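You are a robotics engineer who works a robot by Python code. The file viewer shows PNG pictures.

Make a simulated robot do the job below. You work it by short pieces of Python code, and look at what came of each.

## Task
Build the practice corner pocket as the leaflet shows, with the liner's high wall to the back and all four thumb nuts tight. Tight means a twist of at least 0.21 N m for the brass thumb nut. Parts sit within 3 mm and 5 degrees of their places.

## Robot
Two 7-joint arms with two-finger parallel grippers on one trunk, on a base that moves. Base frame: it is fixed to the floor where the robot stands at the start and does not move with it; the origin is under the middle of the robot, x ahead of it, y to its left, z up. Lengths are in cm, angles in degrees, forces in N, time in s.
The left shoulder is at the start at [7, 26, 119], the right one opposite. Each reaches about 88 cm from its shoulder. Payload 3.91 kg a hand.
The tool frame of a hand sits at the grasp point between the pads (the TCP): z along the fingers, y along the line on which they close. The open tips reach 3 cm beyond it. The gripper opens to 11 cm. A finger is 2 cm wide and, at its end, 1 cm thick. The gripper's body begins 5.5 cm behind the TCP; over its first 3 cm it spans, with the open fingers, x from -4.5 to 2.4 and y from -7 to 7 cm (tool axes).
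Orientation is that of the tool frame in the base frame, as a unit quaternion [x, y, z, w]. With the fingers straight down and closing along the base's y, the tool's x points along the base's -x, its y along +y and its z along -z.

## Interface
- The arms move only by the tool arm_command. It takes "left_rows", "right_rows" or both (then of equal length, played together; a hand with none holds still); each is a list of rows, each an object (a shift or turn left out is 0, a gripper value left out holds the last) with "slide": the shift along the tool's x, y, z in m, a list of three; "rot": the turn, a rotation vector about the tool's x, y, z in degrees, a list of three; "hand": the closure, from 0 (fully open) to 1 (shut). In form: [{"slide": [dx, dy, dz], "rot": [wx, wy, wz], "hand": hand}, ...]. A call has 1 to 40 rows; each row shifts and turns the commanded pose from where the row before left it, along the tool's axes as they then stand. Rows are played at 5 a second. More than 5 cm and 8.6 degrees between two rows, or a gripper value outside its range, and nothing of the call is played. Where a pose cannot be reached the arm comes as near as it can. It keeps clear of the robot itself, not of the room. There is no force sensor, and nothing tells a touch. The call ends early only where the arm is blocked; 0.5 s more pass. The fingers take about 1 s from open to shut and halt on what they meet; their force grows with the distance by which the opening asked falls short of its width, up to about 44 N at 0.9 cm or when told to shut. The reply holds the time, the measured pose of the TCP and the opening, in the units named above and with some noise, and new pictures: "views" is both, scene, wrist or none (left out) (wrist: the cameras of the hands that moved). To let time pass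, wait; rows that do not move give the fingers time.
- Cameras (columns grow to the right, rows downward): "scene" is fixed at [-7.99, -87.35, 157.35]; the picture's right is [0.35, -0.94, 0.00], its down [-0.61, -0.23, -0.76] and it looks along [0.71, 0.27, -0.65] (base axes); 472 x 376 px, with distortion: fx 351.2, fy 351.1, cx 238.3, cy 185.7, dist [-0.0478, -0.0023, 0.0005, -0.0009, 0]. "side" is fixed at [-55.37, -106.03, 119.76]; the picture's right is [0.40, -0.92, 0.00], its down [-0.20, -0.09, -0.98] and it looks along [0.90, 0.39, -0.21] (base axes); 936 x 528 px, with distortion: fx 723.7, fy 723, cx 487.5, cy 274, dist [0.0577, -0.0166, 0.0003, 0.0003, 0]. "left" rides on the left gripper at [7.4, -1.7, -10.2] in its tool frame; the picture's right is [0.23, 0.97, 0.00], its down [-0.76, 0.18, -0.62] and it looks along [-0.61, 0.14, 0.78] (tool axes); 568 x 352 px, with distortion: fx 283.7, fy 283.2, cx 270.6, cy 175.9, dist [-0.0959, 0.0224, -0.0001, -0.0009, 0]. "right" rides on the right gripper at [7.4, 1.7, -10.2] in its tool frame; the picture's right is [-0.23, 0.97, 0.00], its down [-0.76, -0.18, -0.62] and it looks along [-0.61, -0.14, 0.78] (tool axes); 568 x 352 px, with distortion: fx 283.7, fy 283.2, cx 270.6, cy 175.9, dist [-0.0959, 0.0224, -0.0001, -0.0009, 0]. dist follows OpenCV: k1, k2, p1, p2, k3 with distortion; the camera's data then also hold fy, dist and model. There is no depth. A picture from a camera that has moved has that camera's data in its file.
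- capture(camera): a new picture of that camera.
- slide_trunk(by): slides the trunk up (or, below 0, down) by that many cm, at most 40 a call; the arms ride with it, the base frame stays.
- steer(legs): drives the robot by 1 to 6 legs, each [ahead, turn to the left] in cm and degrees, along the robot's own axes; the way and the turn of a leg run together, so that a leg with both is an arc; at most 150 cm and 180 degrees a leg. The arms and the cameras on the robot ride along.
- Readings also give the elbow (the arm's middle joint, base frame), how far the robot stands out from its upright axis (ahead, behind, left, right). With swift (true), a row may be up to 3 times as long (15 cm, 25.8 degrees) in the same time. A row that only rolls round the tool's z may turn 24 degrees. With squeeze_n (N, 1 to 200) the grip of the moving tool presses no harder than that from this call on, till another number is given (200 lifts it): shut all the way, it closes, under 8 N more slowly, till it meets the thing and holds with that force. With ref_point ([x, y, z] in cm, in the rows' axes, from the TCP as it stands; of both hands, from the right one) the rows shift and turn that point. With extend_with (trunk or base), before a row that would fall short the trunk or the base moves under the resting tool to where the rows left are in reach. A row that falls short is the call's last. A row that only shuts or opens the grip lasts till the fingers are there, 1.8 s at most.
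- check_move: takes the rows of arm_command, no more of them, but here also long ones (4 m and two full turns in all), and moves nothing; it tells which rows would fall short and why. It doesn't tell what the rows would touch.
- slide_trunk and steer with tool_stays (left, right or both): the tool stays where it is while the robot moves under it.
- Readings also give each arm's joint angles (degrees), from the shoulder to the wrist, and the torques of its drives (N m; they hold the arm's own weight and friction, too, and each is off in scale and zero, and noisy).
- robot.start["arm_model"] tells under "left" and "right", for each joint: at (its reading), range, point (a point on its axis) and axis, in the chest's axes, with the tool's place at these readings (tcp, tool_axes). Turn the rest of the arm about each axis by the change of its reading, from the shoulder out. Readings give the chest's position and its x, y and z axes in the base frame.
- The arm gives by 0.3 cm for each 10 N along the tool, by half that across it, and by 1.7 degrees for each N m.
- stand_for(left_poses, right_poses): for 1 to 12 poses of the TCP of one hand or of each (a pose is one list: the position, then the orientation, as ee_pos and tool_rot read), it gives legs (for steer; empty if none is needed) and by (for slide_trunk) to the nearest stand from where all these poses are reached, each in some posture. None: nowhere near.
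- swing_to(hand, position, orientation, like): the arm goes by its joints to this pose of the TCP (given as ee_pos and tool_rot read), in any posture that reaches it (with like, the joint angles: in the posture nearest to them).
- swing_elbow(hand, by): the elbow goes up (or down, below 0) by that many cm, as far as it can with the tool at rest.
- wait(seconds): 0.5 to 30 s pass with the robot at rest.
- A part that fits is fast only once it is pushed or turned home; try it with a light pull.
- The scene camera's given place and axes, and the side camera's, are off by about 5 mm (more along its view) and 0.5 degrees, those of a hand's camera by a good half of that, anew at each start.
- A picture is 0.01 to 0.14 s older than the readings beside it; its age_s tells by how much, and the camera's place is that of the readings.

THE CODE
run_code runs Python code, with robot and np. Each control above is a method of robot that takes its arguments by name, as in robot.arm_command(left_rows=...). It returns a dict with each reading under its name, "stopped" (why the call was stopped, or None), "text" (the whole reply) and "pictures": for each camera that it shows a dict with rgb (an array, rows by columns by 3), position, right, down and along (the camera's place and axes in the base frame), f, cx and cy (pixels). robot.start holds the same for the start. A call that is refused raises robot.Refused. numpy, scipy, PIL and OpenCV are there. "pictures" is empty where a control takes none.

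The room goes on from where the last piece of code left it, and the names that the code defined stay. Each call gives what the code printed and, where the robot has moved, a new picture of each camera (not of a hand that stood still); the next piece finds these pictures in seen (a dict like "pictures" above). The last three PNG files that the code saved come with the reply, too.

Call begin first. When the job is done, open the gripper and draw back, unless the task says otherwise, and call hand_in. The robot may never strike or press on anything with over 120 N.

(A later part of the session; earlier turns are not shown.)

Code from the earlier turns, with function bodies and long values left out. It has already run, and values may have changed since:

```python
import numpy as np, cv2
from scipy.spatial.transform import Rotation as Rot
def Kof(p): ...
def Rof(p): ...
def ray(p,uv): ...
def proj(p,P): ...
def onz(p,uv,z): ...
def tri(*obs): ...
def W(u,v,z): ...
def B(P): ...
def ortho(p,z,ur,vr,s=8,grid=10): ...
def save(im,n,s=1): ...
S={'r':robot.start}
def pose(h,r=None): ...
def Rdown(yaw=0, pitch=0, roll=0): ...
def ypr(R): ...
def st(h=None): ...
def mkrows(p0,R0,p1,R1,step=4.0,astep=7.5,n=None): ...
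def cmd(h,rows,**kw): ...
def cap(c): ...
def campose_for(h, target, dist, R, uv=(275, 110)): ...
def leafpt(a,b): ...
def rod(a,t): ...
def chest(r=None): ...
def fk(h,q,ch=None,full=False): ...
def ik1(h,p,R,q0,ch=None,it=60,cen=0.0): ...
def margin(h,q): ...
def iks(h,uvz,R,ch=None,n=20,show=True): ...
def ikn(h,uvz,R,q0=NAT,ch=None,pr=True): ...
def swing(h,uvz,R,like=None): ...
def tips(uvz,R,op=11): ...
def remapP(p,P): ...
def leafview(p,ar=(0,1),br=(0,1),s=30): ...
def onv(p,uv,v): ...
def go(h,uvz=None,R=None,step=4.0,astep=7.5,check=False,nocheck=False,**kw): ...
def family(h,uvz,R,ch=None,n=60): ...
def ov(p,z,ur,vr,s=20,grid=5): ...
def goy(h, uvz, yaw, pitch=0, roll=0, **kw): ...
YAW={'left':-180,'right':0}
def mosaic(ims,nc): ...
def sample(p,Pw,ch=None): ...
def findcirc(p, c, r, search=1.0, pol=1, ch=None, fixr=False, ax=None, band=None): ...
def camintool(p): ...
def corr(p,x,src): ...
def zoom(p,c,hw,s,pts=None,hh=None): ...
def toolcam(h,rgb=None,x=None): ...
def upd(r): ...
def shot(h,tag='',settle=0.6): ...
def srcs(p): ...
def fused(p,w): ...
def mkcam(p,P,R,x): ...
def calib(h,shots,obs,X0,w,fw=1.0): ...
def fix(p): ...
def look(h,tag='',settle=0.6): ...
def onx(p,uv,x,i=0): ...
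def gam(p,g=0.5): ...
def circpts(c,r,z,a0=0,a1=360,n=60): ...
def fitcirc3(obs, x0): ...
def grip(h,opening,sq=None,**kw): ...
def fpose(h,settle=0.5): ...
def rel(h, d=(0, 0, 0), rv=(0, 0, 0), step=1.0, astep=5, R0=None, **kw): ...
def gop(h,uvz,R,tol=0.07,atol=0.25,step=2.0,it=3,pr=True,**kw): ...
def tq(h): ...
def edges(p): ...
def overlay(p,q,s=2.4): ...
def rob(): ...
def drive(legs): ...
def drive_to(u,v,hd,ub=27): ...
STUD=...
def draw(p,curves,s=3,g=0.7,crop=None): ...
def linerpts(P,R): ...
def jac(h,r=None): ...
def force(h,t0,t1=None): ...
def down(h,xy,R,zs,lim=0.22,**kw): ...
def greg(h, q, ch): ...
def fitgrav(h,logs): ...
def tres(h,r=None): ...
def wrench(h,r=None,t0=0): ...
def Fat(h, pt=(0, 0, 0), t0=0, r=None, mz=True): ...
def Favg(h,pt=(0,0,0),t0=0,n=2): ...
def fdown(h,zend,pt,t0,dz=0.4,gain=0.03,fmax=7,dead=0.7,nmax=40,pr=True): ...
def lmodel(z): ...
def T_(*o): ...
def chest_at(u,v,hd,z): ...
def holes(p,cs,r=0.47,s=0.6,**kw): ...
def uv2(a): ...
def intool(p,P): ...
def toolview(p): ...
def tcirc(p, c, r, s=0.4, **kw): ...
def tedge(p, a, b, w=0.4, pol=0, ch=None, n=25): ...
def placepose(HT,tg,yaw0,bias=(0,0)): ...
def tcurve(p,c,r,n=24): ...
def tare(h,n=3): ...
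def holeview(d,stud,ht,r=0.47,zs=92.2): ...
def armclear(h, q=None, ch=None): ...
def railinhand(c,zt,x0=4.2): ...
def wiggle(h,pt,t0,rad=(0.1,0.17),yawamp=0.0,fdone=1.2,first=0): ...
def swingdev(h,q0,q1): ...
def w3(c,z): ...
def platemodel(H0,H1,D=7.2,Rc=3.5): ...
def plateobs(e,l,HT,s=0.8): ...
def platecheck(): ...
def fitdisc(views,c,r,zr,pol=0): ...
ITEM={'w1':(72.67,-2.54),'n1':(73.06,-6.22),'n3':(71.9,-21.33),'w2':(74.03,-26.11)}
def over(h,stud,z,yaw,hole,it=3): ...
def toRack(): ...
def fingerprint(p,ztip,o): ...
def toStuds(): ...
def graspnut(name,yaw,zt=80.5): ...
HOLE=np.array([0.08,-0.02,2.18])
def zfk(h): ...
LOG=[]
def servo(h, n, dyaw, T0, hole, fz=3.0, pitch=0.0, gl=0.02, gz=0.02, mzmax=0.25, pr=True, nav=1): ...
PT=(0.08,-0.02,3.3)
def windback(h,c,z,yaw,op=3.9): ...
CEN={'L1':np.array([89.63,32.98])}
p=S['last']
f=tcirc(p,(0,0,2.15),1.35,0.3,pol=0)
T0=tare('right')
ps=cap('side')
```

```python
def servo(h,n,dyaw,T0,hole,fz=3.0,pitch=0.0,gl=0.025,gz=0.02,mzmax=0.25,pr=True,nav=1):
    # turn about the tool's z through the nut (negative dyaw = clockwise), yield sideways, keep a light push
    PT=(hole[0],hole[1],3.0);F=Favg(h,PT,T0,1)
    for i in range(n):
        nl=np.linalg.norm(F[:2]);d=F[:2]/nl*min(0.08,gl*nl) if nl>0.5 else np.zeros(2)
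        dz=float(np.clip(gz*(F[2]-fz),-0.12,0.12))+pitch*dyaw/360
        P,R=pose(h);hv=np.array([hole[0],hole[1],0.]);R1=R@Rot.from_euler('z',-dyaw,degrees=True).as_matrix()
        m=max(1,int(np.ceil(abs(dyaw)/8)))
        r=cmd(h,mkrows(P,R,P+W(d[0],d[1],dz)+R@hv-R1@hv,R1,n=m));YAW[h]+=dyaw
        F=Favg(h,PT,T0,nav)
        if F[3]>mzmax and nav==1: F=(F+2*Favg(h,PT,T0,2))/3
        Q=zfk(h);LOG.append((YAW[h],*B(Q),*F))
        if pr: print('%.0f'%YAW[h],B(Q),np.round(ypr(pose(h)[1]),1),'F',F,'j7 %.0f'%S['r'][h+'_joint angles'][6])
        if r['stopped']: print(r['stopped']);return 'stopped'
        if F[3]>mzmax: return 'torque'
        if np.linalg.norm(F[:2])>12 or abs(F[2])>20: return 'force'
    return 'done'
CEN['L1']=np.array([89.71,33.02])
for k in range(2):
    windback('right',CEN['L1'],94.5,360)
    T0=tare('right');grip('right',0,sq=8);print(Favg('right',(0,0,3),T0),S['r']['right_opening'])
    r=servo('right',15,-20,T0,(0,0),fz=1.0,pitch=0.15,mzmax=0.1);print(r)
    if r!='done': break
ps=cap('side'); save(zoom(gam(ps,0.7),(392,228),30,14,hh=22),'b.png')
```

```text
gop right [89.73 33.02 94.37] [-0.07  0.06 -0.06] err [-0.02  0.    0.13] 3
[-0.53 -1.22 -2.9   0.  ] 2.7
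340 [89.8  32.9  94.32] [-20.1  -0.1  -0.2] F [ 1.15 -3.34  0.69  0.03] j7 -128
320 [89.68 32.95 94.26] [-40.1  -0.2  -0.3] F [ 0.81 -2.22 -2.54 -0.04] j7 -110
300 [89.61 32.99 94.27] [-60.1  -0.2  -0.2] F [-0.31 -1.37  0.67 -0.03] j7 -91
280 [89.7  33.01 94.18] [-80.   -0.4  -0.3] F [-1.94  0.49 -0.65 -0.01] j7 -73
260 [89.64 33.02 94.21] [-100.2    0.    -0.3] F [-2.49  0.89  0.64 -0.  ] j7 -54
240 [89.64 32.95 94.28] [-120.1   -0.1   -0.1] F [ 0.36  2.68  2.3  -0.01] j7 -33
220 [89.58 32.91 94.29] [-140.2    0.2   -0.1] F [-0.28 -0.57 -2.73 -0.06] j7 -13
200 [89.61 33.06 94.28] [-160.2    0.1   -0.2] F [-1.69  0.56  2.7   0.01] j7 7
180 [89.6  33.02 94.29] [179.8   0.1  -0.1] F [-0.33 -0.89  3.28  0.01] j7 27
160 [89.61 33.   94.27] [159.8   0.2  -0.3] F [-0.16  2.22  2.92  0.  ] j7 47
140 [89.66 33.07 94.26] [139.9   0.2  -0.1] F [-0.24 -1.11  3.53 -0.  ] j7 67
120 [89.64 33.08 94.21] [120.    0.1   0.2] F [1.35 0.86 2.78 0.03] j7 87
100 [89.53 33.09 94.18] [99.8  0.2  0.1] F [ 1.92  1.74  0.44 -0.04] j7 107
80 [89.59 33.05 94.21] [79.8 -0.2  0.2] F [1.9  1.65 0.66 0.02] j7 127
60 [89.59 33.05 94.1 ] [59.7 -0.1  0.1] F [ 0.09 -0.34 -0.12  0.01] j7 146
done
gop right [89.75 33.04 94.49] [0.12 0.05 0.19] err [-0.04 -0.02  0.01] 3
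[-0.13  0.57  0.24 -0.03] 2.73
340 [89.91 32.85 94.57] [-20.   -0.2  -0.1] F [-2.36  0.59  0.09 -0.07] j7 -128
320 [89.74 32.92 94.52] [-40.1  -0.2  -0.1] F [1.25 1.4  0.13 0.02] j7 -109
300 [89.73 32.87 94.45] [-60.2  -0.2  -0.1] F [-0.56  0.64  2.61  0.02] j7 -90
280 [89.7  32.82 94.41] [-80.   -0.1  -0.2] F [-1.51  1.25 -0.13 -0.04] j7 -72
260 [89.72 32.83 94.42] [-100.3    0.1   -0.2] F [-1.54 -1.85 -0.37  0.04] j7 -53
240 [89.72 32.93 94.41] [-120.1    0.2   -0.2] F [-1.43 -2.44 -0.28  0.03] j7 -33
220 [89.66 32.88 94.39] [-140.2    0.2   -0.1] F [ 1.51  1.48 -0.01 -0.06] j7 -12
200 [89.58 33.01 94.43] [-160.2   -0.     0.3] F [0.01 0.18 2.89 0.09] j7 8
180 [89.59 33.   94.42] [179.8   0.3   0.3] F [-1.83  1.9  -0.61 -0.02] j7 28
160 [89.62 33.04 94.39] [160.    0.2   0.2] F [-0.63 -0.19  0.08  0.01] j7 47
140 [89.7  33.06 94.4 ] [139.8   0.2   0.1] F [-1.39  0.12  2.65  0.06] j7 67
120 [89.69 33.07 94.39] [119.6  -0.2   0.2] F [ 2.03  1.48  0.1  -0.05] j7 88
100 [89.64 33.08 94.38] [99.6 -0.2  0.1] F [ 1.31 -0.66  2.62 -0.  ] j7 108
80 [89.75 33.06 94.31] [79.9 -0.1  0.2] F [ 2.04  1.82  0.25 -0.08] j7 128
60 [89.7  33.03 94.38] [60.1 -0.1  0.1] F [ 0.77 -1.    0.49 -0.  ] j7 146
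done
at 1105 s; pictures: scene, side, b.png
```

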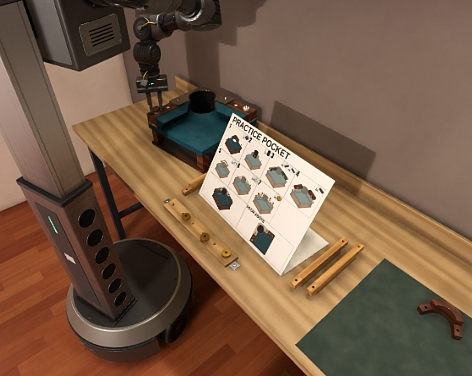

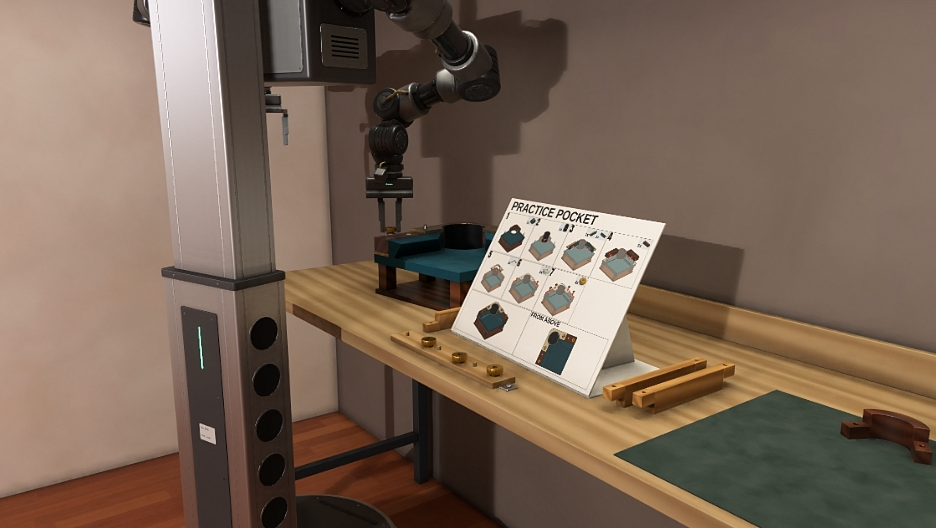

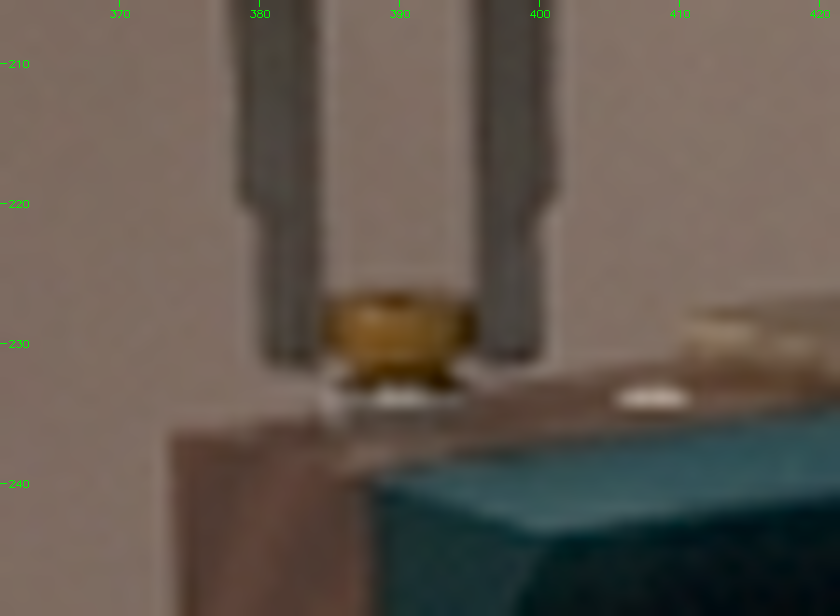

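```python
windback('right',CEN['L1'],94.4,360)
T0=tare('right');grip('right',0,sq=8);print(Favg('right',(0,0,3),T0),S['r']['right_opening'])
r=servo('right',25,-12,T0,(0,0),fz=1.0,pitch=0.13,mzmax=0.1);print(r)
ps=cap('side'); save(zoom(gam(ps,0.7),(392,228),30,14,hh=22),'b.png')
```

```text
gop right [89.72 32.99 94.4 ] [-0.08 -0.15  0.16] err [-0.01  0.03  0.  ] 2
[-0.23 -0.75  0.14 -0.  ] 2.73
348 [89.73 33.03 94.44] [-11.9  -0.1  -0.1] F [ 0.39 -3.55  0.77  0.02] j7 -135
336 [89.74 33.05 94.4 ] [-24.2  -0.2  -0.2] F [-0.08 -0.54 -0.35 -0.01] j7 -124
324 [89.74 33.05 94.4 ] [-35.9  -0.2  -0.1] F [0.02 2.48 0.17 0.  ] j7 -113
312 [89.78 33.04 94.39] [-48.2  -0.1  -0.2] F [ 1.6   1.87 -0.11 -0.06] j7 -101
300 [89.72 33.07 94.37] [-60.4  -0.2  -0.2] F [-0.92  2.32  0.87  0.06] j7 -90
288 [89.77 33.15 94.45] [-72.3   0.2  -0.1] F [-1.33 -1.56  3.46  0.03] j7 -79
276 [89.78 33.14 94.43] [-84.    0.3  -0.2] F [-0.1   0.19  2.6   0.01] j7 -68
264 [89.75 33.07 94.42] [-96.2   0.4  -0.2] F [ 1.61 -2.    0.34 -0.07] j7 -56
252 [89.78 33.02 94.39] [-108.1    0.2   -0.1] F [-0.17 -0.88 -0.52  0.06] j7 -44
240 [89.77 33.02 94.36] [-120.3    0.3    0. ] F [ 2.79 -1.    0.25 -0.02] j7 -33
228 [89.72 33.05 94.36] [-132.1    0.2    0.1] F [-0.11 -0.86  0.76 -0.02] j7 -20
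216 [89.67 33.04 94.34] [-144.2    0.1   -0. ] F [-0.85 -0.75  3.5  -0.02] j7 -9
204 [89.67 33.05 94.37] [-155.9    0.5    0.1] F [-1.39 -2.81  0.49 -0.  ] j7 3
192 [89.69 33.02 94.36] [-167.9    0.3    0.1] F [-1.89  1.13 -0.48 -0.08] j7 14
180 [89.67 33.04 94.38] [179.8   0.3   0.1] F [-0.45 -0.5   0.54 -0.03] j7 28
168 [89.68 33.   94.31] [167.7  -0.    0. ] F [ 3.04 -0.36  0.83 -0.04] j7 39
156 [89.65 33.03 94.28] [155.9  -0.1  -0.1] F [ 1.95  1.64  0.57 -0.07] j7 52
144 [89.63 33.05 94.28] [143.9  -0.2   0. ] F [ 0.02 -0.68  0.46  0.01] j7 63
132 [89.67 33.05 94.28] [131.9  -0.    0. ] F [-2.14  1.08 -0.42 -0.01] j7 76
120 [89.63 33.02 94.26] [120.   -0.2   0. ] F [-0.18 -0.22  2.75 -0.02] j7 87
108 [89.77 32.96 94.24] [107.9   0.1  -0.1] F [-1.14  2.03  2.34  0.03] j7 100
96 [89.74 32.97 94.23] [95.8 -0.1  0.1] F [ 1.87  1.62  0.21 -0.04] j7 111
84 [89.8  33.01 94.28] [83.8 -0.2  0.2] F [-1.34 -1.9   2.95  0.05] j7 124
72 [89.76 32.92 94.21] [71.8 -0.4  0.2] F [-0.63 -0.51  0.59  0.07] j7 135
60 [89.74 32.95 94.22] [59.9 -0.2  0.1] F [-0.13 -0.8  -0.14 -0.02] j7 146
done
at 1149 s; pictures: scene, side, b.png
```

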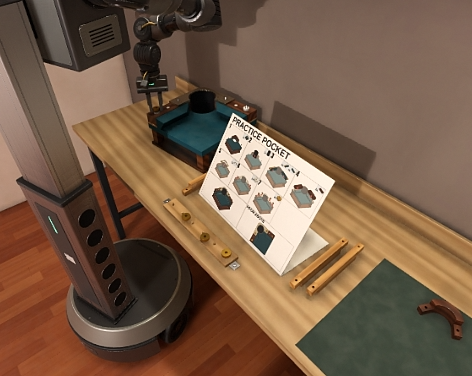

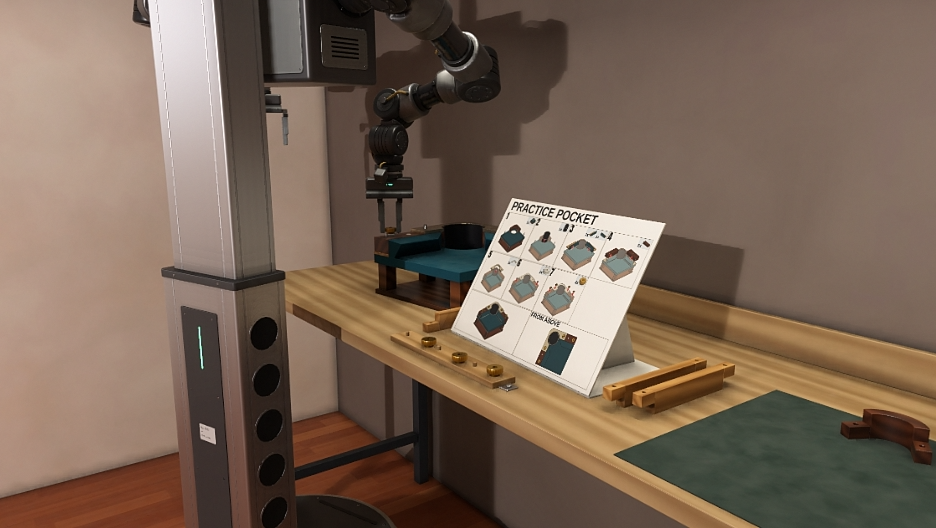

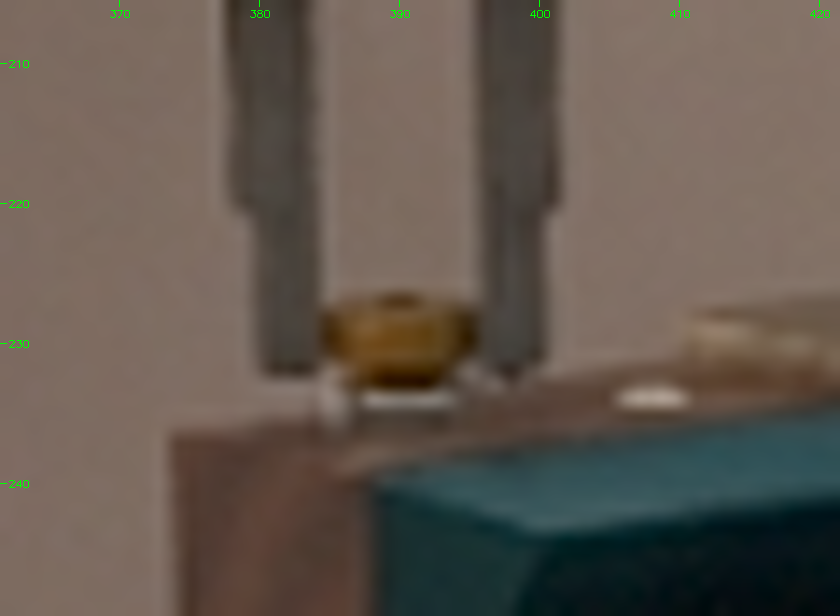

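```python
windback('right',CEN['L1'],94.35,360)
T0=tare('right');grip('right',0,sq=8);print(Favg('right',(0,0,3),T0),S['r']['right_opening'])
r=servo('right',25,-12,T0,(0,0),fz=1.0,pitch=0.125,mzmax=0.1);print(r)
ps=cap('side'); save(zoom(gam(ps,0.7),(392,228),30,14,hh=22),'b.png')
```

```text
gop right [89.7  33.05 94.33] [ 0.26  0.27 -0.01] err [ 0.01 -0.03  0.02] 3
[ 0.12 -0.77  0.41 -0.02] 2.73
348 [89.62 33.04 94.32] [-12.1  -0.3   0. ] F [ 0.4  -0.66  0.2  -0.09] j7 -135
336 [89.67 32.99 94.34] [-23.8  -0.1  -0.2] F [ 0.18 -0.33  0.4  -0.03] j7 -124
324 [89.67 32.98 94.34] [-35.7   0.1  -0.1] F [-0.21 -0.64 -0.47 -0.  ] j7 -113
312 [89.65 32.99 94.35] [-47.8   0.    0.2] F [-0.27 -1.03 -0.31  0.01] j7 -102
300 [89.66 33.   94.33] [-59.9   0.2   0.2] F [ 0.47 -0.89  2.81  0.07] j7 -91
288 [89.63 33.02 94.34] [-71.6   0.2   0.1] F [-0.03 -0.08 -0.51 -0.  ] j7 -80
276 [89.63 32.95 94.4 ] [-84.   -0.1   0.3] F [ 0.79 -0.11  2.67  0.07] j7 -68
264 [89.62 32.9  94.39] [-96.    0.1   0.2] F [-1.92 -0.23 -0.57 -0.  ] j7 -57
252 [89.6  32.8  94.38] [-108.1   -0.1   -0.2] F [-3.7  -0.59 -0.85  0.03] j7 -44
240 [89.55 32.84 94.34] [-120.3   -0.4   -0.2] F [-2.1   0.79  2.06 -0.03] j7 -33
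228 [89.57 32.81 94.11] [-131.9   -0.3    0.2] F [-1.29  0.06 -1.02  0.08] j7 -20
216 [89.57 32.88 94.13] [-143.9   -0.1   -0.2] F [ 0.46 -1.18 -0.05 -0.07] j7 -9
204 [89.56 32.95 94.23] [-155.8   -0.1   -0.1] F [ 0.16 -0.23  0.05 -0.04] j7 4
192 [89.56 32.96 94.22] [-168.1   -0.1   -0.2] F [-1.92  0.77  0.33 -0.11] j7 15
180 [89.54 32.99 94.17] [-180.    -0.    -0.4] F [-0.51  2.73 -0.78  0.07] j7 27
168 [89.55 33.02 94.18] [168.1  -0.   -0.3] F [-1.07  0.8   0.23 -0.  ] j7 38
156 [89.6  33.05 94.16] [156.2  -0.3  -0.3] F [ 0.92 -0.43 -0.64 -0.04] j7 51
144 [89.48 33.08 94.16] [143.7  -0.1  -0.5] F [ 1.02  3.2   1.22 -0.04] j7 63
132 [89.54 33.1  94.09] [132.1   0.1  -0.3] F [ 1.08  2.99 -0.79  0.1 ] j7 75
120 [89.58 33.17 94.04] [120.1   0.2  -0.5] F [1.61 2.11 0.5  0.08] j7 86
108 [89.54 33.12 94.05] [108.3   0.   -0.3] F [ 1.76  0.83  0.45 -0.02] j7 99
96 [89.61 33.24 94.  ] [95.9  0.4 -0.1] F [ 2.5   0.97  0.05 -0.05] j7 110
84 [89.67 33.19 93.91] [84.3  0.3 -0.2] F [2.13 1.26 0.   0.03] j7 122
72 [89.72 33.25 94.  ] [72.1  0.2 -0.3] F [ 0.04 -1.39 -0.02  0.07] j7 134
60 [89.73 33.21 93.98] [60.1  0.3 -0.1] F [ 2.05  0.55  0.1  -0.12] j7 146
done
at 1197 s; pictures: scene, right, side, b.png
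```

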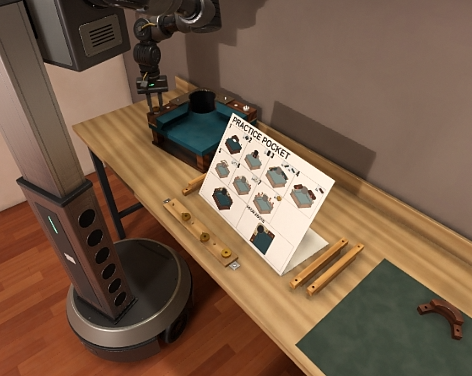

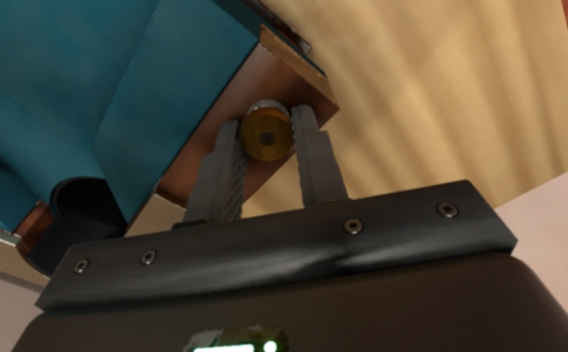

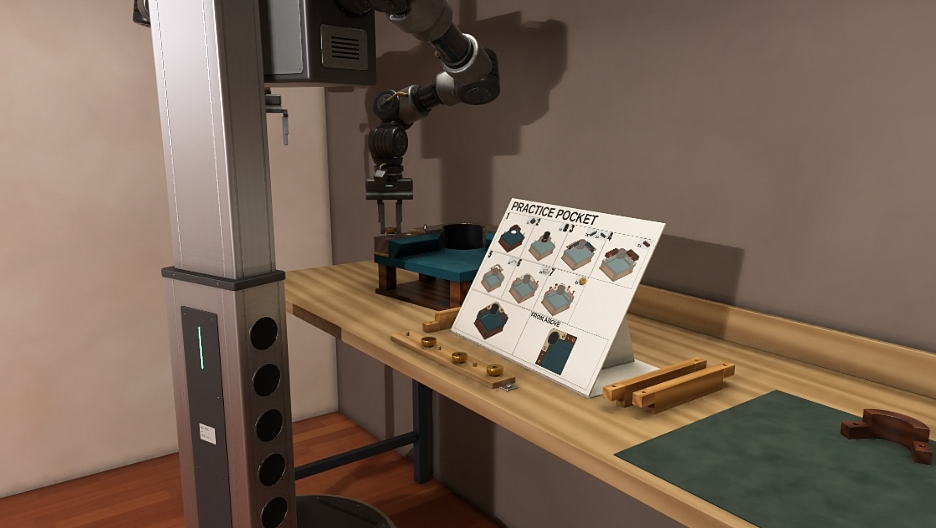

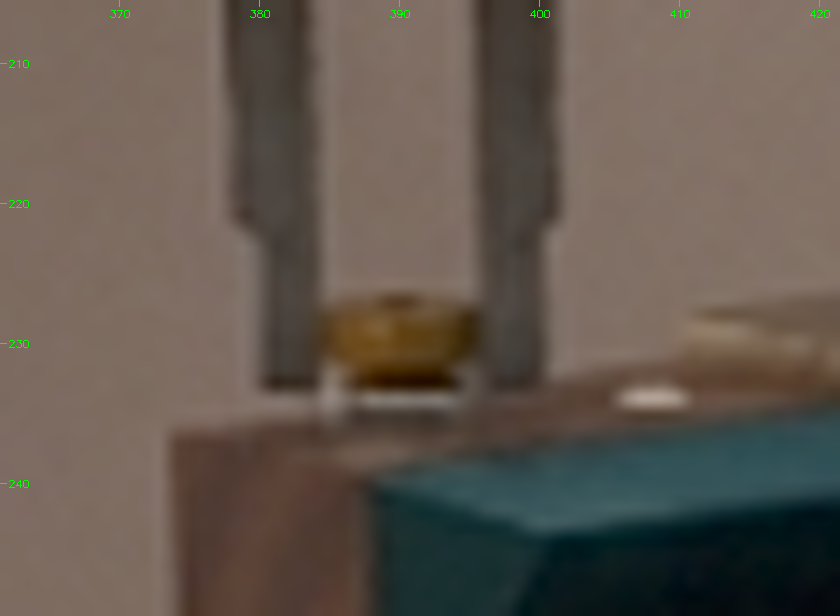

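```python
windback('right',CEN['L1'],94.45,200)
T0=tare('right',4);grip('right',0,sq=8);print(Favg('right',(0,0,3),T0),S['r']['right_opening'])
for i in range(8):
    r=rel('right',(0,0,-0.1));F0=Fat('right',(0,0,3),T0,r);F=Favg('right',(0,0,3),T0,1);print(B(zfk('right')),F0,F)
    if F[2]>18: break
for j in range(3): print(Favg('right',(0,0,3),T0,2))
rel('right',(0,0,0.2))
```

```text
gop right [89.72 32.98 94.41] [-159.87    0.17    0.03] err [-0.01  0.04  0.04] 1
[ 0.19 -0.81 -0.13  0.01] 2.75
[89.66 33.02 94.34] [ 0.22 -0.99  0.11  0.06] [ 0.38 -1.11  0.01 -0.  ]
[89.72 33.03 94.26] [ 0.16 -1.85  7.44 -0.05] [ 0.17 -1.3   4.37 -0.02]
[89.67 33.01 94.22] [ 0.08 -1.96  6.62 -0.06] [ 0.05 -1.41  5.76 -0.01]
[89.77 33.01 94.14] [-0.7  -0.59  6.54 -0.01] [-0.81 -0.51  6.05 -0.02]
[89.77 33.06 94.  ] [-0.74 -0.56  6.26 -0.03] [-0.72 -0.37  5.2  -0.05]
[89.77 33.04 93.95] [0.69 0.02 5.4  0.05] [ 0.89 -0.04  5.87 -0.04]
[89.77 33.01 93.79] [ 0.62 -1.38  6.47 -0.03] [ 0.4  -1.28  5.58 -0.02]
[89.8  33.07 93.78] [ 0.48 -1.71  6.54 -0.04] [ 0.35 -1.64  5.85 -0.04]
[ 0.45 -1.56  5.34 -0.02]
[ 0.5  -1.4   4.81 -0.01]
[ 0.57 -1.44  4.85 -0.02]
at 1216 s; pictures: scene, right, side
```

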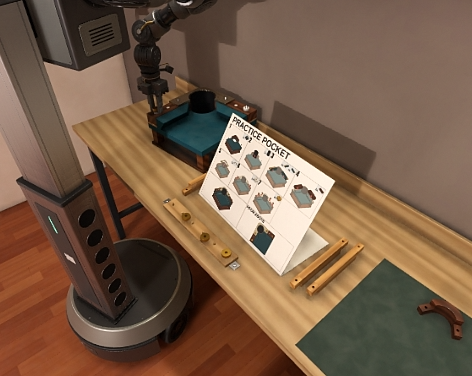

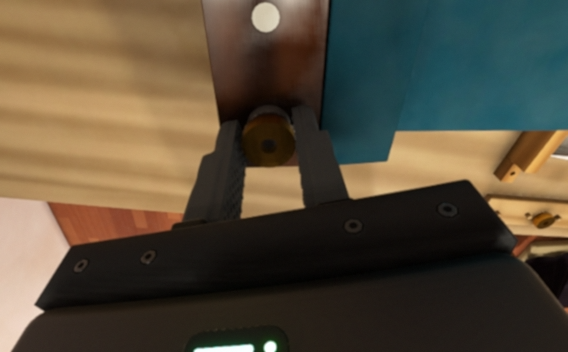

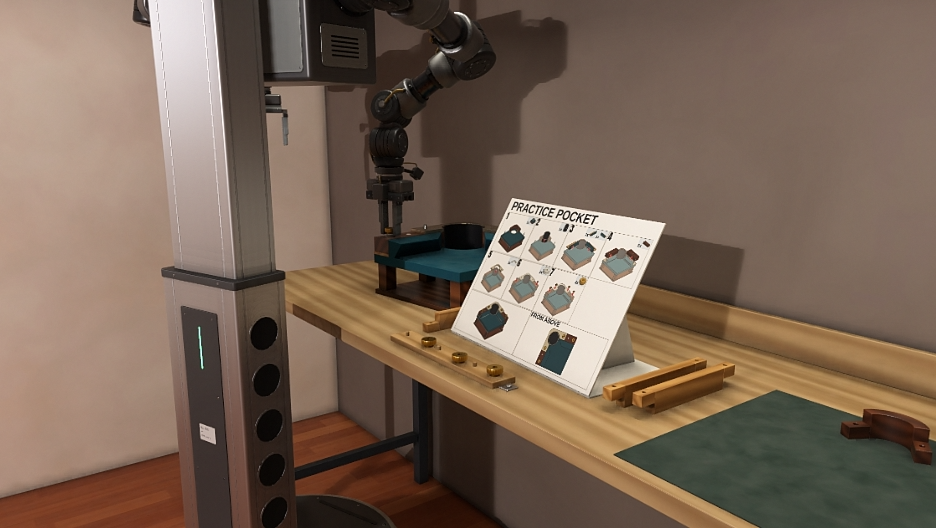

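```python
windback('right',CEN['L1'],94.3,260)
T0=tare('right',5);grip('right',0,sq=30);print(Favg('right',(0,0,3),T0,3),S['r']['right_opening'])
def twist(h,n,d,T0,nav=2):
    out=[]
    for i in range(n):
        m=max(1,int(np.ceil(abs(d)/8)))
        r=cmd(h,[{'rot':[0,0,-d/m]}]*m);YAW[h]+=d;F0=Fat(h,(0,0,3),T0,r);t7=-(tres(h,r)-T0)[6]
        F=Favg(h,(0,0,3),T0,nav);out.append((F0[3],F[3]))
        print('%.1f'%YAW[h],'meas %.1f'%ypr(pose(h)[1])[0],B(zfk(h)),'now',F0,'t7 %.2f'%t7,'later',F,S['r'][h+'_opening'])
        if max(F0[3],F[3])>0.5 or np.linalg.norm(F[:3])>15: break
    return np.array(out)
o=twist('right',14,-3,T0)
```

```text
gop right [89.7  33.   94.25] [-100.11    0.14    0.02] err [0.01 0.02 0.05] 2
[-1.92  1.24 -0.09  0.02] 2.69
257.0 meas -103.1 [89.7  33.03 94.36] now [-2.5   1.11 -0.29  0.17] t7 -0.17 later [-2.35  0.9   0.08  0.1 ] 2.69
254.0 meas -106.0 [89.7  33.04 94.37] now [-2.65  0.98 -0.03  0.22] t7 -0.22 later [-2.39  0.74  0.07  0.1 ] 2.69
251.0 meas -108.9 [89.7  33.05 94.37] now [-2.8   1.23 -0.26  0.21] t7 -0.21 later [-2.46  1.31  0.4   0.13] 2.69
248.0 meas -111.8 [89.71 33.05 94.37] now [-2.48  1.41  1.03  0.22] t7 -0.21 later [-2.48  1.33  0.36  0.12] 2.69
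245.0 meas -114.9 [89.69 33.06 94.38] now [-2.55  1.28 -0.62  0.27] t7 -0.27 later [-2.27  0.75 -0.23  0.12] 2.69
242.0 meas -117.8 [89.66 33.07 94.37] now [-1.46  0.59 -0.3   0.28] t7 -0.28 later [-0.67 -0.3  -0.19  0.14] 2.69
239.0 meas -120.7 [89.69 33.06 94.36] now [1.37 1.45 0.33 0.2 ] t7 -0.20 later [1.68 1.47 0.99 0.09] 2.69
236.0 meas -123.8 [89.7  33.04 94.36] now [0.57 2.43 2.58 0.26] t7 -0.26 later [0.77 2.34 3.24 0.16] 2.69
233.0 meas -126.8 [89.73 33.06 94.34] now [ 0.29  0.65 -0.2   0.26] t7 -0.26 later [ 0.37 -0.74  0.4   0.08] 2.69
230.0 meas -129.9 [89.71 33.05 94.34] now [-0.14 -0.22  3.36  0.29] t7 -0.29 later [ 0.14 -0.12  3.1   0.11] 2.69
227.0 meas -132.7 [89.7  33.05 94.33] now [-0.75 -0.16  0.25  0.28] t7 -0.28 later [-0.37 -0.54  0.77  0.14] 2.69
224.0 meas -135.6 [89.71 33.04 94.33] now [-0.45 -1.23 -0.23  0.25] t7 -0.25 later [-0.42 -0.89  0.09  0.21] 2.69
221.0 meas -138.5 [89.72 33.04 94.34] now [-0.39 -0.92  0.18  0.27] t7 -0.27 later [-0.4  -0.6   0.63  0.17] 2.69
218.0 meas -141.7 [89.74 33.07 94.34] now [0.15 0.   2.75 0.3 ] t7 -0.30 later [ 0.13 -0.16  2.95  0.19] 2.67
at 1247 s; pictures: scene, right, side
```

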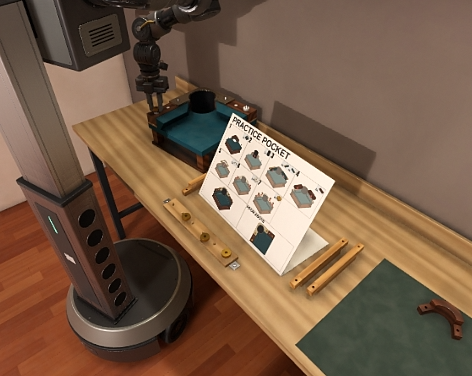

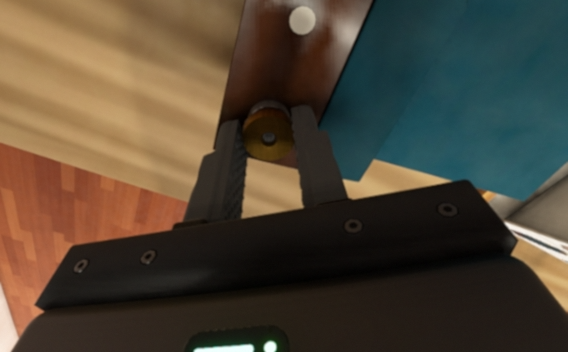

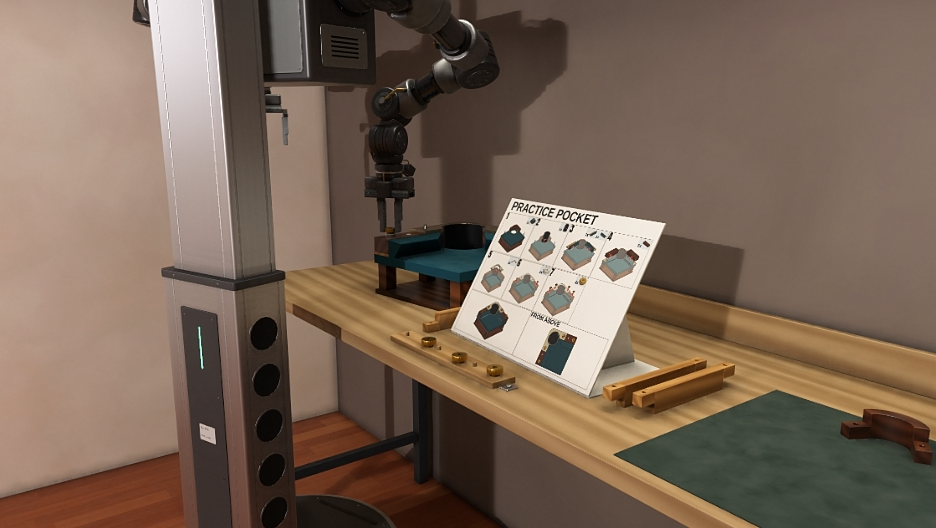

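```python
o=twist('right',10,-3,T0)
grip('right',3.9);print('open jaws')
o2=twist('right',5,-3,T0)
```

```text
215.0 meas -144.7 [89.72 33.07 94.32] now [ 0.35 -0.02  2.81  0.32] t7 -0.32 later [ 0.55 -0.65  2.9   0.13] 2.68
212.0 meas -147.8 [89.74 33.06 94.32] now [ 0.96 -0.42 -0.41  0.27] t7 -0.27 later [ 0.37 -0.69  1.    0.11] 2.68
209.0 meas -150.7 [89.72 33.06 94.39] now [-1.17  1.38  0.7   0.2 ] t7 -0.20 later [-1.52  1.35  0.46  0.14] 2.68
206.0 meas -153.9 [89.75 33.02 94.34] now [-0.16  2.32 -0.05  0.17] t7 -0.17 later [1.6  1.73 0.42 0.1 ] 2.68
203.0 meas -156.7 [89.7  33.   94.35] now [0.38 1.31 0.27 0.16] t7 -0.16 later [0.47 0.24 0.38 0.01] 2.67
200.0 meas -159.7 [89.62 32.96 94.41] now [-0.54  1.64  2.92  0.11] t7 -0.11 later [-0.76  2.02  3.07  0.07] 2.69
197.0 meas -162.8 [89.65 32.97 94.41] now [-1.29  1.59  2.56  0.08] t7 -0.08 later [-0.81  1.31  3.13  0.06] 2.63
194.0 meas -166.4 [89.64 32.94 94.38] now [-1.    1.57  2.67  0.  ] t7 -0.00 later [-0.97  1.36  3.07 -0.03] 2.57
191.0 meas -168.7 [89.63 32.96 94.38] now [-1.41  1.89 -0.13 -0.06] t7 0.06 later [-1.81  0.99 -0.1  -0.11] 2.54
188.0 meas -171.9 [89.67 32.96 94.33] now [-2.47  0.54  1.31  0.14] t7 -0.14 later [-2.14  1.14 -0.12  0.11] 2.52
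open jaws
185.0 meas -174.8 [89.68 33.03 94.27] now [-0.4   0.01 -0.05  0.04] t7 -0.04 later [ 0.06  0.08 -0.45 -0.02] 3.91
182.0 meas -177.8 [89.76 33.   94.39] now [-0.36  0.11  0.01  0.01] t7 -0.01 later [ 0.1  -0.01 -0.69 -0.03] 3.91
179.0 meas 179.2 [89.69 32.95 94.22] now [-0.42  0.12 -0.84  0.02] t7 -0.02 later [ 0.11  0.04 -0.61 -0.01] 3.91
176.0 meas 176.3 [89.61 32.94 94.26] now [ 0.27 -0.18  0.96 -0.06] t7 0.06 later [ 0.04  0.08 -0.12  0.  ] 3.91
173.0 meas 173.4 [89.75 32.88 94.26] now [-0.1  -0.05 -0.01  0.01] t7 -0.01 later [ 0.02  0.02  0.25 -0.01] 3.91
at 1271 s; pictures: scene, right, side
```

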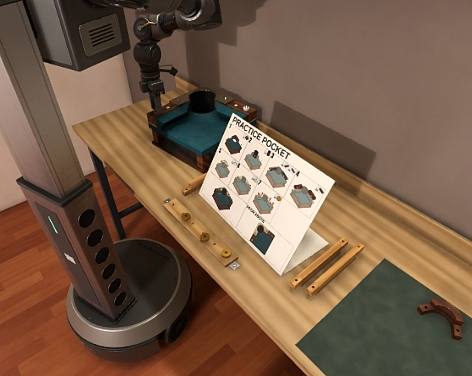

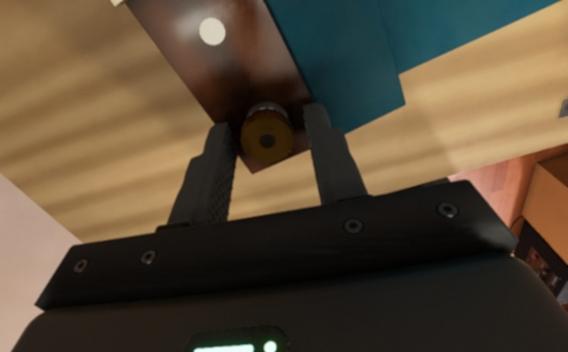

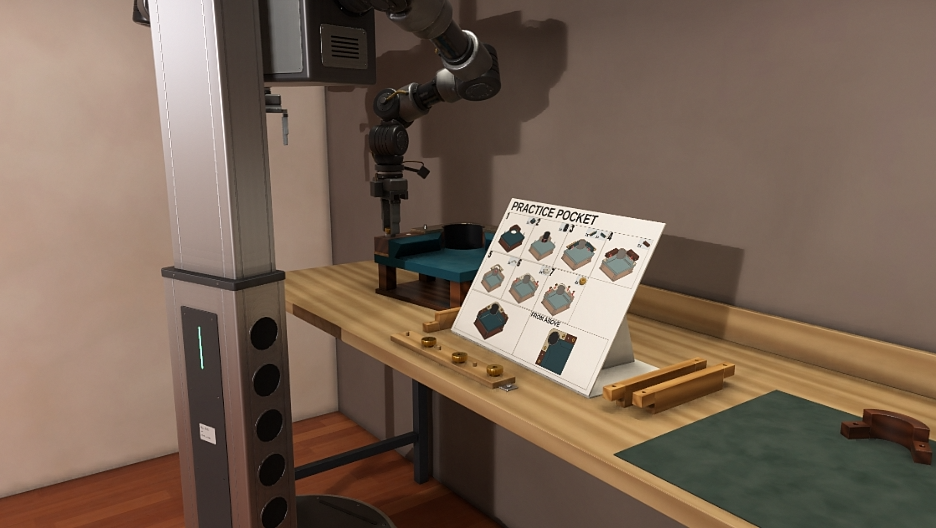

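```python
windback('right',CEN['L1'],94.3,190)
T0=tare('right',5);grip('right',0,sq=35);print(Favg('right',(0,0,3),T0,3),S['r']['right_opening'])
def twist(h,n,d,T0,nav=1,stop=0.4):
    out=[]
    for i in range(n):
        m=max(1,int(np.ceil(abs(d)/8)))
        r=cmd(h,[{'rot':[0,0,-d/m]}]*m);YAW[h]+=d;F0=Fat(h,(0,0,3),T0,r)
        F=Favg(h,(0,0,3),T0,nav);out.append((F0[3],F[3]))
        print('%.1f'%YAW[h],'meas %.1f'%ypr(pose(h)[1])[0],B(zfk(h)),'now',F0,'later',F,S['r'][h+'_opening'])
        if (F0[3]+F[3])/2>stop or F0[3]>stop+0.07 or np.linalg.norm(F[:3])>15: break
    return np.array(out)
o=twist('right',14,-2,T0,stop=0.38)
print(Favg('right',(0,0,3),T0,3))
```

```text
gop right [89.75 33.   94.31] [-170.08    0.12    0.16] err [-0.04  0.02 -0.01] 0
[ 1.71  1.51 -0.11 -0.  ] 2.53
188.0 meas -171.7 [89.77 33.03 94.31] now [0.19 0.45 0.37 0.22] later [-0.16 -1.31  1.5   0.05] 2.52
186.0 meas -173.6 [89.81 33.01 94.3 ] now [-0.11 -0.52  0.08  0.32] later [-0.06 -0.43  0.27  0.2 ] 2.52
184.0 meas -175.8 [89.77 33.01 94.29] now [-1.44  1.1  -0.48  0.31] later [-2.21  1.23 -0.4   0.18] 2.52
182.0 meas -177.6 [89.81 33.04 94.32] now [-1.25 -0.24  0.53  0.24] later [-0.76 -0.63 -0.22  0.2 ] 2.52
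180.0 meas -179.6 [89.76 32.99 94.25] now [ 0.09 -0.37 -0.46  0.34] later [-0.19 -0.45  0.    0.21] 2.52
178.0 meas 178.5 [89.74 33.03 94.26] now [-0.01 -1.15  3.08  0.34] later [ 0.19 -0.78  2.36  0.21] 2.52
176.0 meas 176.4 [89.75 33.04 94.27] now [-0.15 -1.42  0.03  0.32] later [-0.14 -1.04  0.11  0.2 ] 2.52
174.0 meas 174.6 [89.72 33.01 94.26] now [-0.34 -0.89  0.09  0.34] later [-0.27 -0.67  0.02  0.19] 2.52
172.0 meas 172.2 [89.75 33.   94.26] now [ 0.12 -0.58 -3.19  0.22] later [-0.43 -0.89 -2.71  0.17] 2.52
170.0 meas 170.5 [89.75 33.   94.3 ] now [-0.35 -1.41 -3.03  0.35] later [-0.63 -1.2  -2.92  0.22] 2.52
168.0 meas 168.1 [89.75 32.95 94.27] now [ 0.86  1.12 -2.72  0.32] later [ 1.44  1.46 -3.42  0.17] 2.52
166.0 meas 166.4 [89.73 32.99 94.3 ] now [ 1.33  1.2  -2.42  0.33] later [ 1.42  1.66 -3.15  0.21] 2.52
164.0 meas 164.2 [89.8  32.98 94.26] now [ 0.99  1.86 -6.35  0.36] later [ 1.38  2.56 -6.33  0.21] 2.52
162.0 meas 162.5 [89.66 32.93 94.3 ] now [ 1.1   1.93 -6.04  0.39] later [-0.29  0.4  -6.24  0.31] 2.52
[-0.84 -0.62 -5.71  0.16]
at 1293 s; pictures: scene, right, side
```

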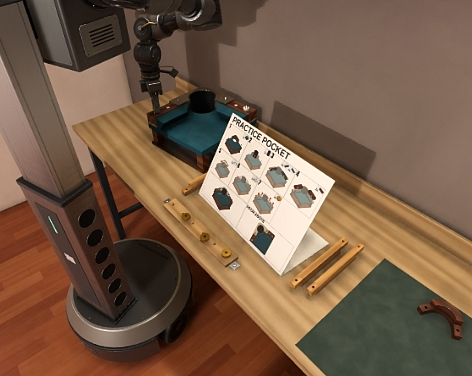

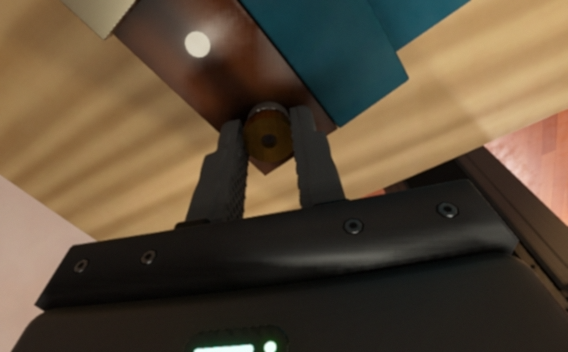

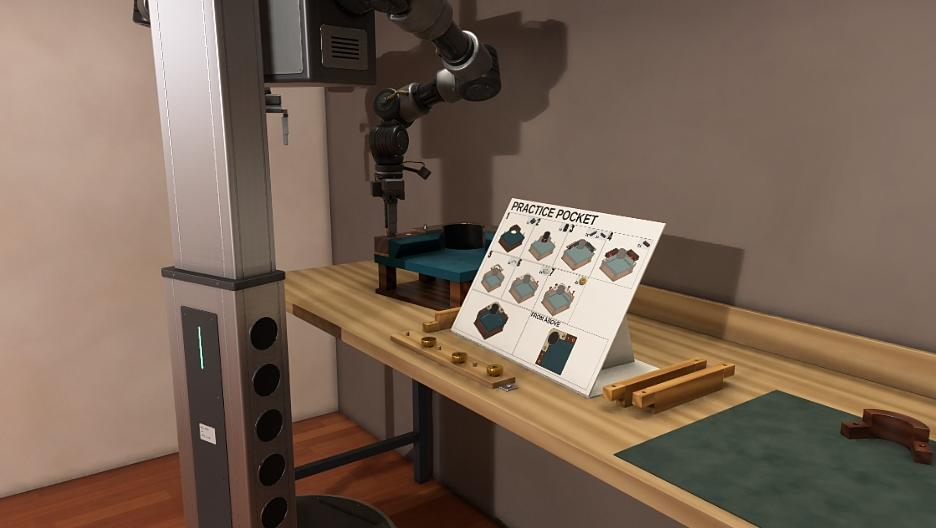

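```python
grip('right',4.0);rel('right',(0,0,5),step=2)
p=look('right');f=findcirc(p,(*CEN['L1'],92.27),1.37,0.3,0);print(f)
imA=zoom(gam(p,0.6),proj(p,W(*CEN['L1'],92))[0],45,7)
goy('right',(*STUD['L2'],99.5),160);p1=look('right')
goy('right',(*STUD['L2'],99.5),280);p2=look('right');st('right')
for p in (p1,p2): print(findcirc(p,(*STUD['L2'],92.1),0.32,0.25,0))
save(np.hstack([imA]+[draw(p,[circpts(STUD['L2'],0.3,92.1,n=10),circpts(STUD['L2'],0.47,90.9,n=12)],7,0.6,(proj(p,W(*STUD['L2'],91))[0][0]-25,proj(p,W(*STUD['L2'],91))[0][1]-46,proj(p,W(*STUD['L2'],91))[0][0]+25,proj(p,W(*STUD['L2'],91))[0][1]+46))[:630,:345] for p in (p1,p2)]),'a.png')
toRack()
grip('right',4.0,sq=20)
goy('right',(*ITEM['n2'],85),90)
gop('right',(*ITEM['n2'],82.5),Rdown(90),it=2)
p=S['last'];f=findcirc(p,(*ITEM['n2'],78.4),1.37,0.3,0);print(f, intool(p,W(*f['c'])))
save(draw(p,fingerprint(p,77.6,4.0)+fingerprint(p,77.6,2.8),5,0.8,(170,40,370,200)),'b.png')
```

```text
{'c': array([89.77, 32.95, 92.27]), 'r': np.float64(1.4197232698209055), 'uv': array([269.17,  96.02]), 'res': 0.04869065975158482, 'n': 48}
right uvz [100.22  34.56  99.27] ypr [-79.87   0.11   0.35] open 4.01 q [89.1, -4.5, -126.9, 88.4, -53.4, -0.2, -77.5] elb [104.33  16.36 140.21]
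{'c': array([100.53,  34.55,  92.1 ]), 'r': np.float64(0.2778615769684011), 'uv': array([265.78,  98.19]), 'res': 0.007154170391112213, 'n': 48}
{'c': array([100.45,  34.54,  92.1 ]), 'r': np.float64(0.29804075293309534), 'uv': array([270.84,  96.69]), 'res': 0.014397835634898215, 'n': 48}
robot (array([34.65, 13.47]), np.float64(19.39262311092178))
right uvz [73.03  1.83 95.  ] ypr [90.08  0.16  0.04] open 4.01 q [70.2, 34.9, -116.8, 122.6, -64.8, -33.7, 103.3] elb [ 84.76 -16.78 130.61]
gop right [ 72.41 -10.72  82.37] [89.75 -0.04  0.02] err [-0.01  0.05  0.13] 2
{'c': array([ 72.37, -10.58,  78.4 ]), 'r': np.float64(1.3505893296024511), 'uv': array([269.52, 123.12]), 'res': 0.009581561815808382, 'n': 48} [-0.15  0.04  3.97]
at 1317 s; pictures: scene, right, left, side, a.png, b.png
```

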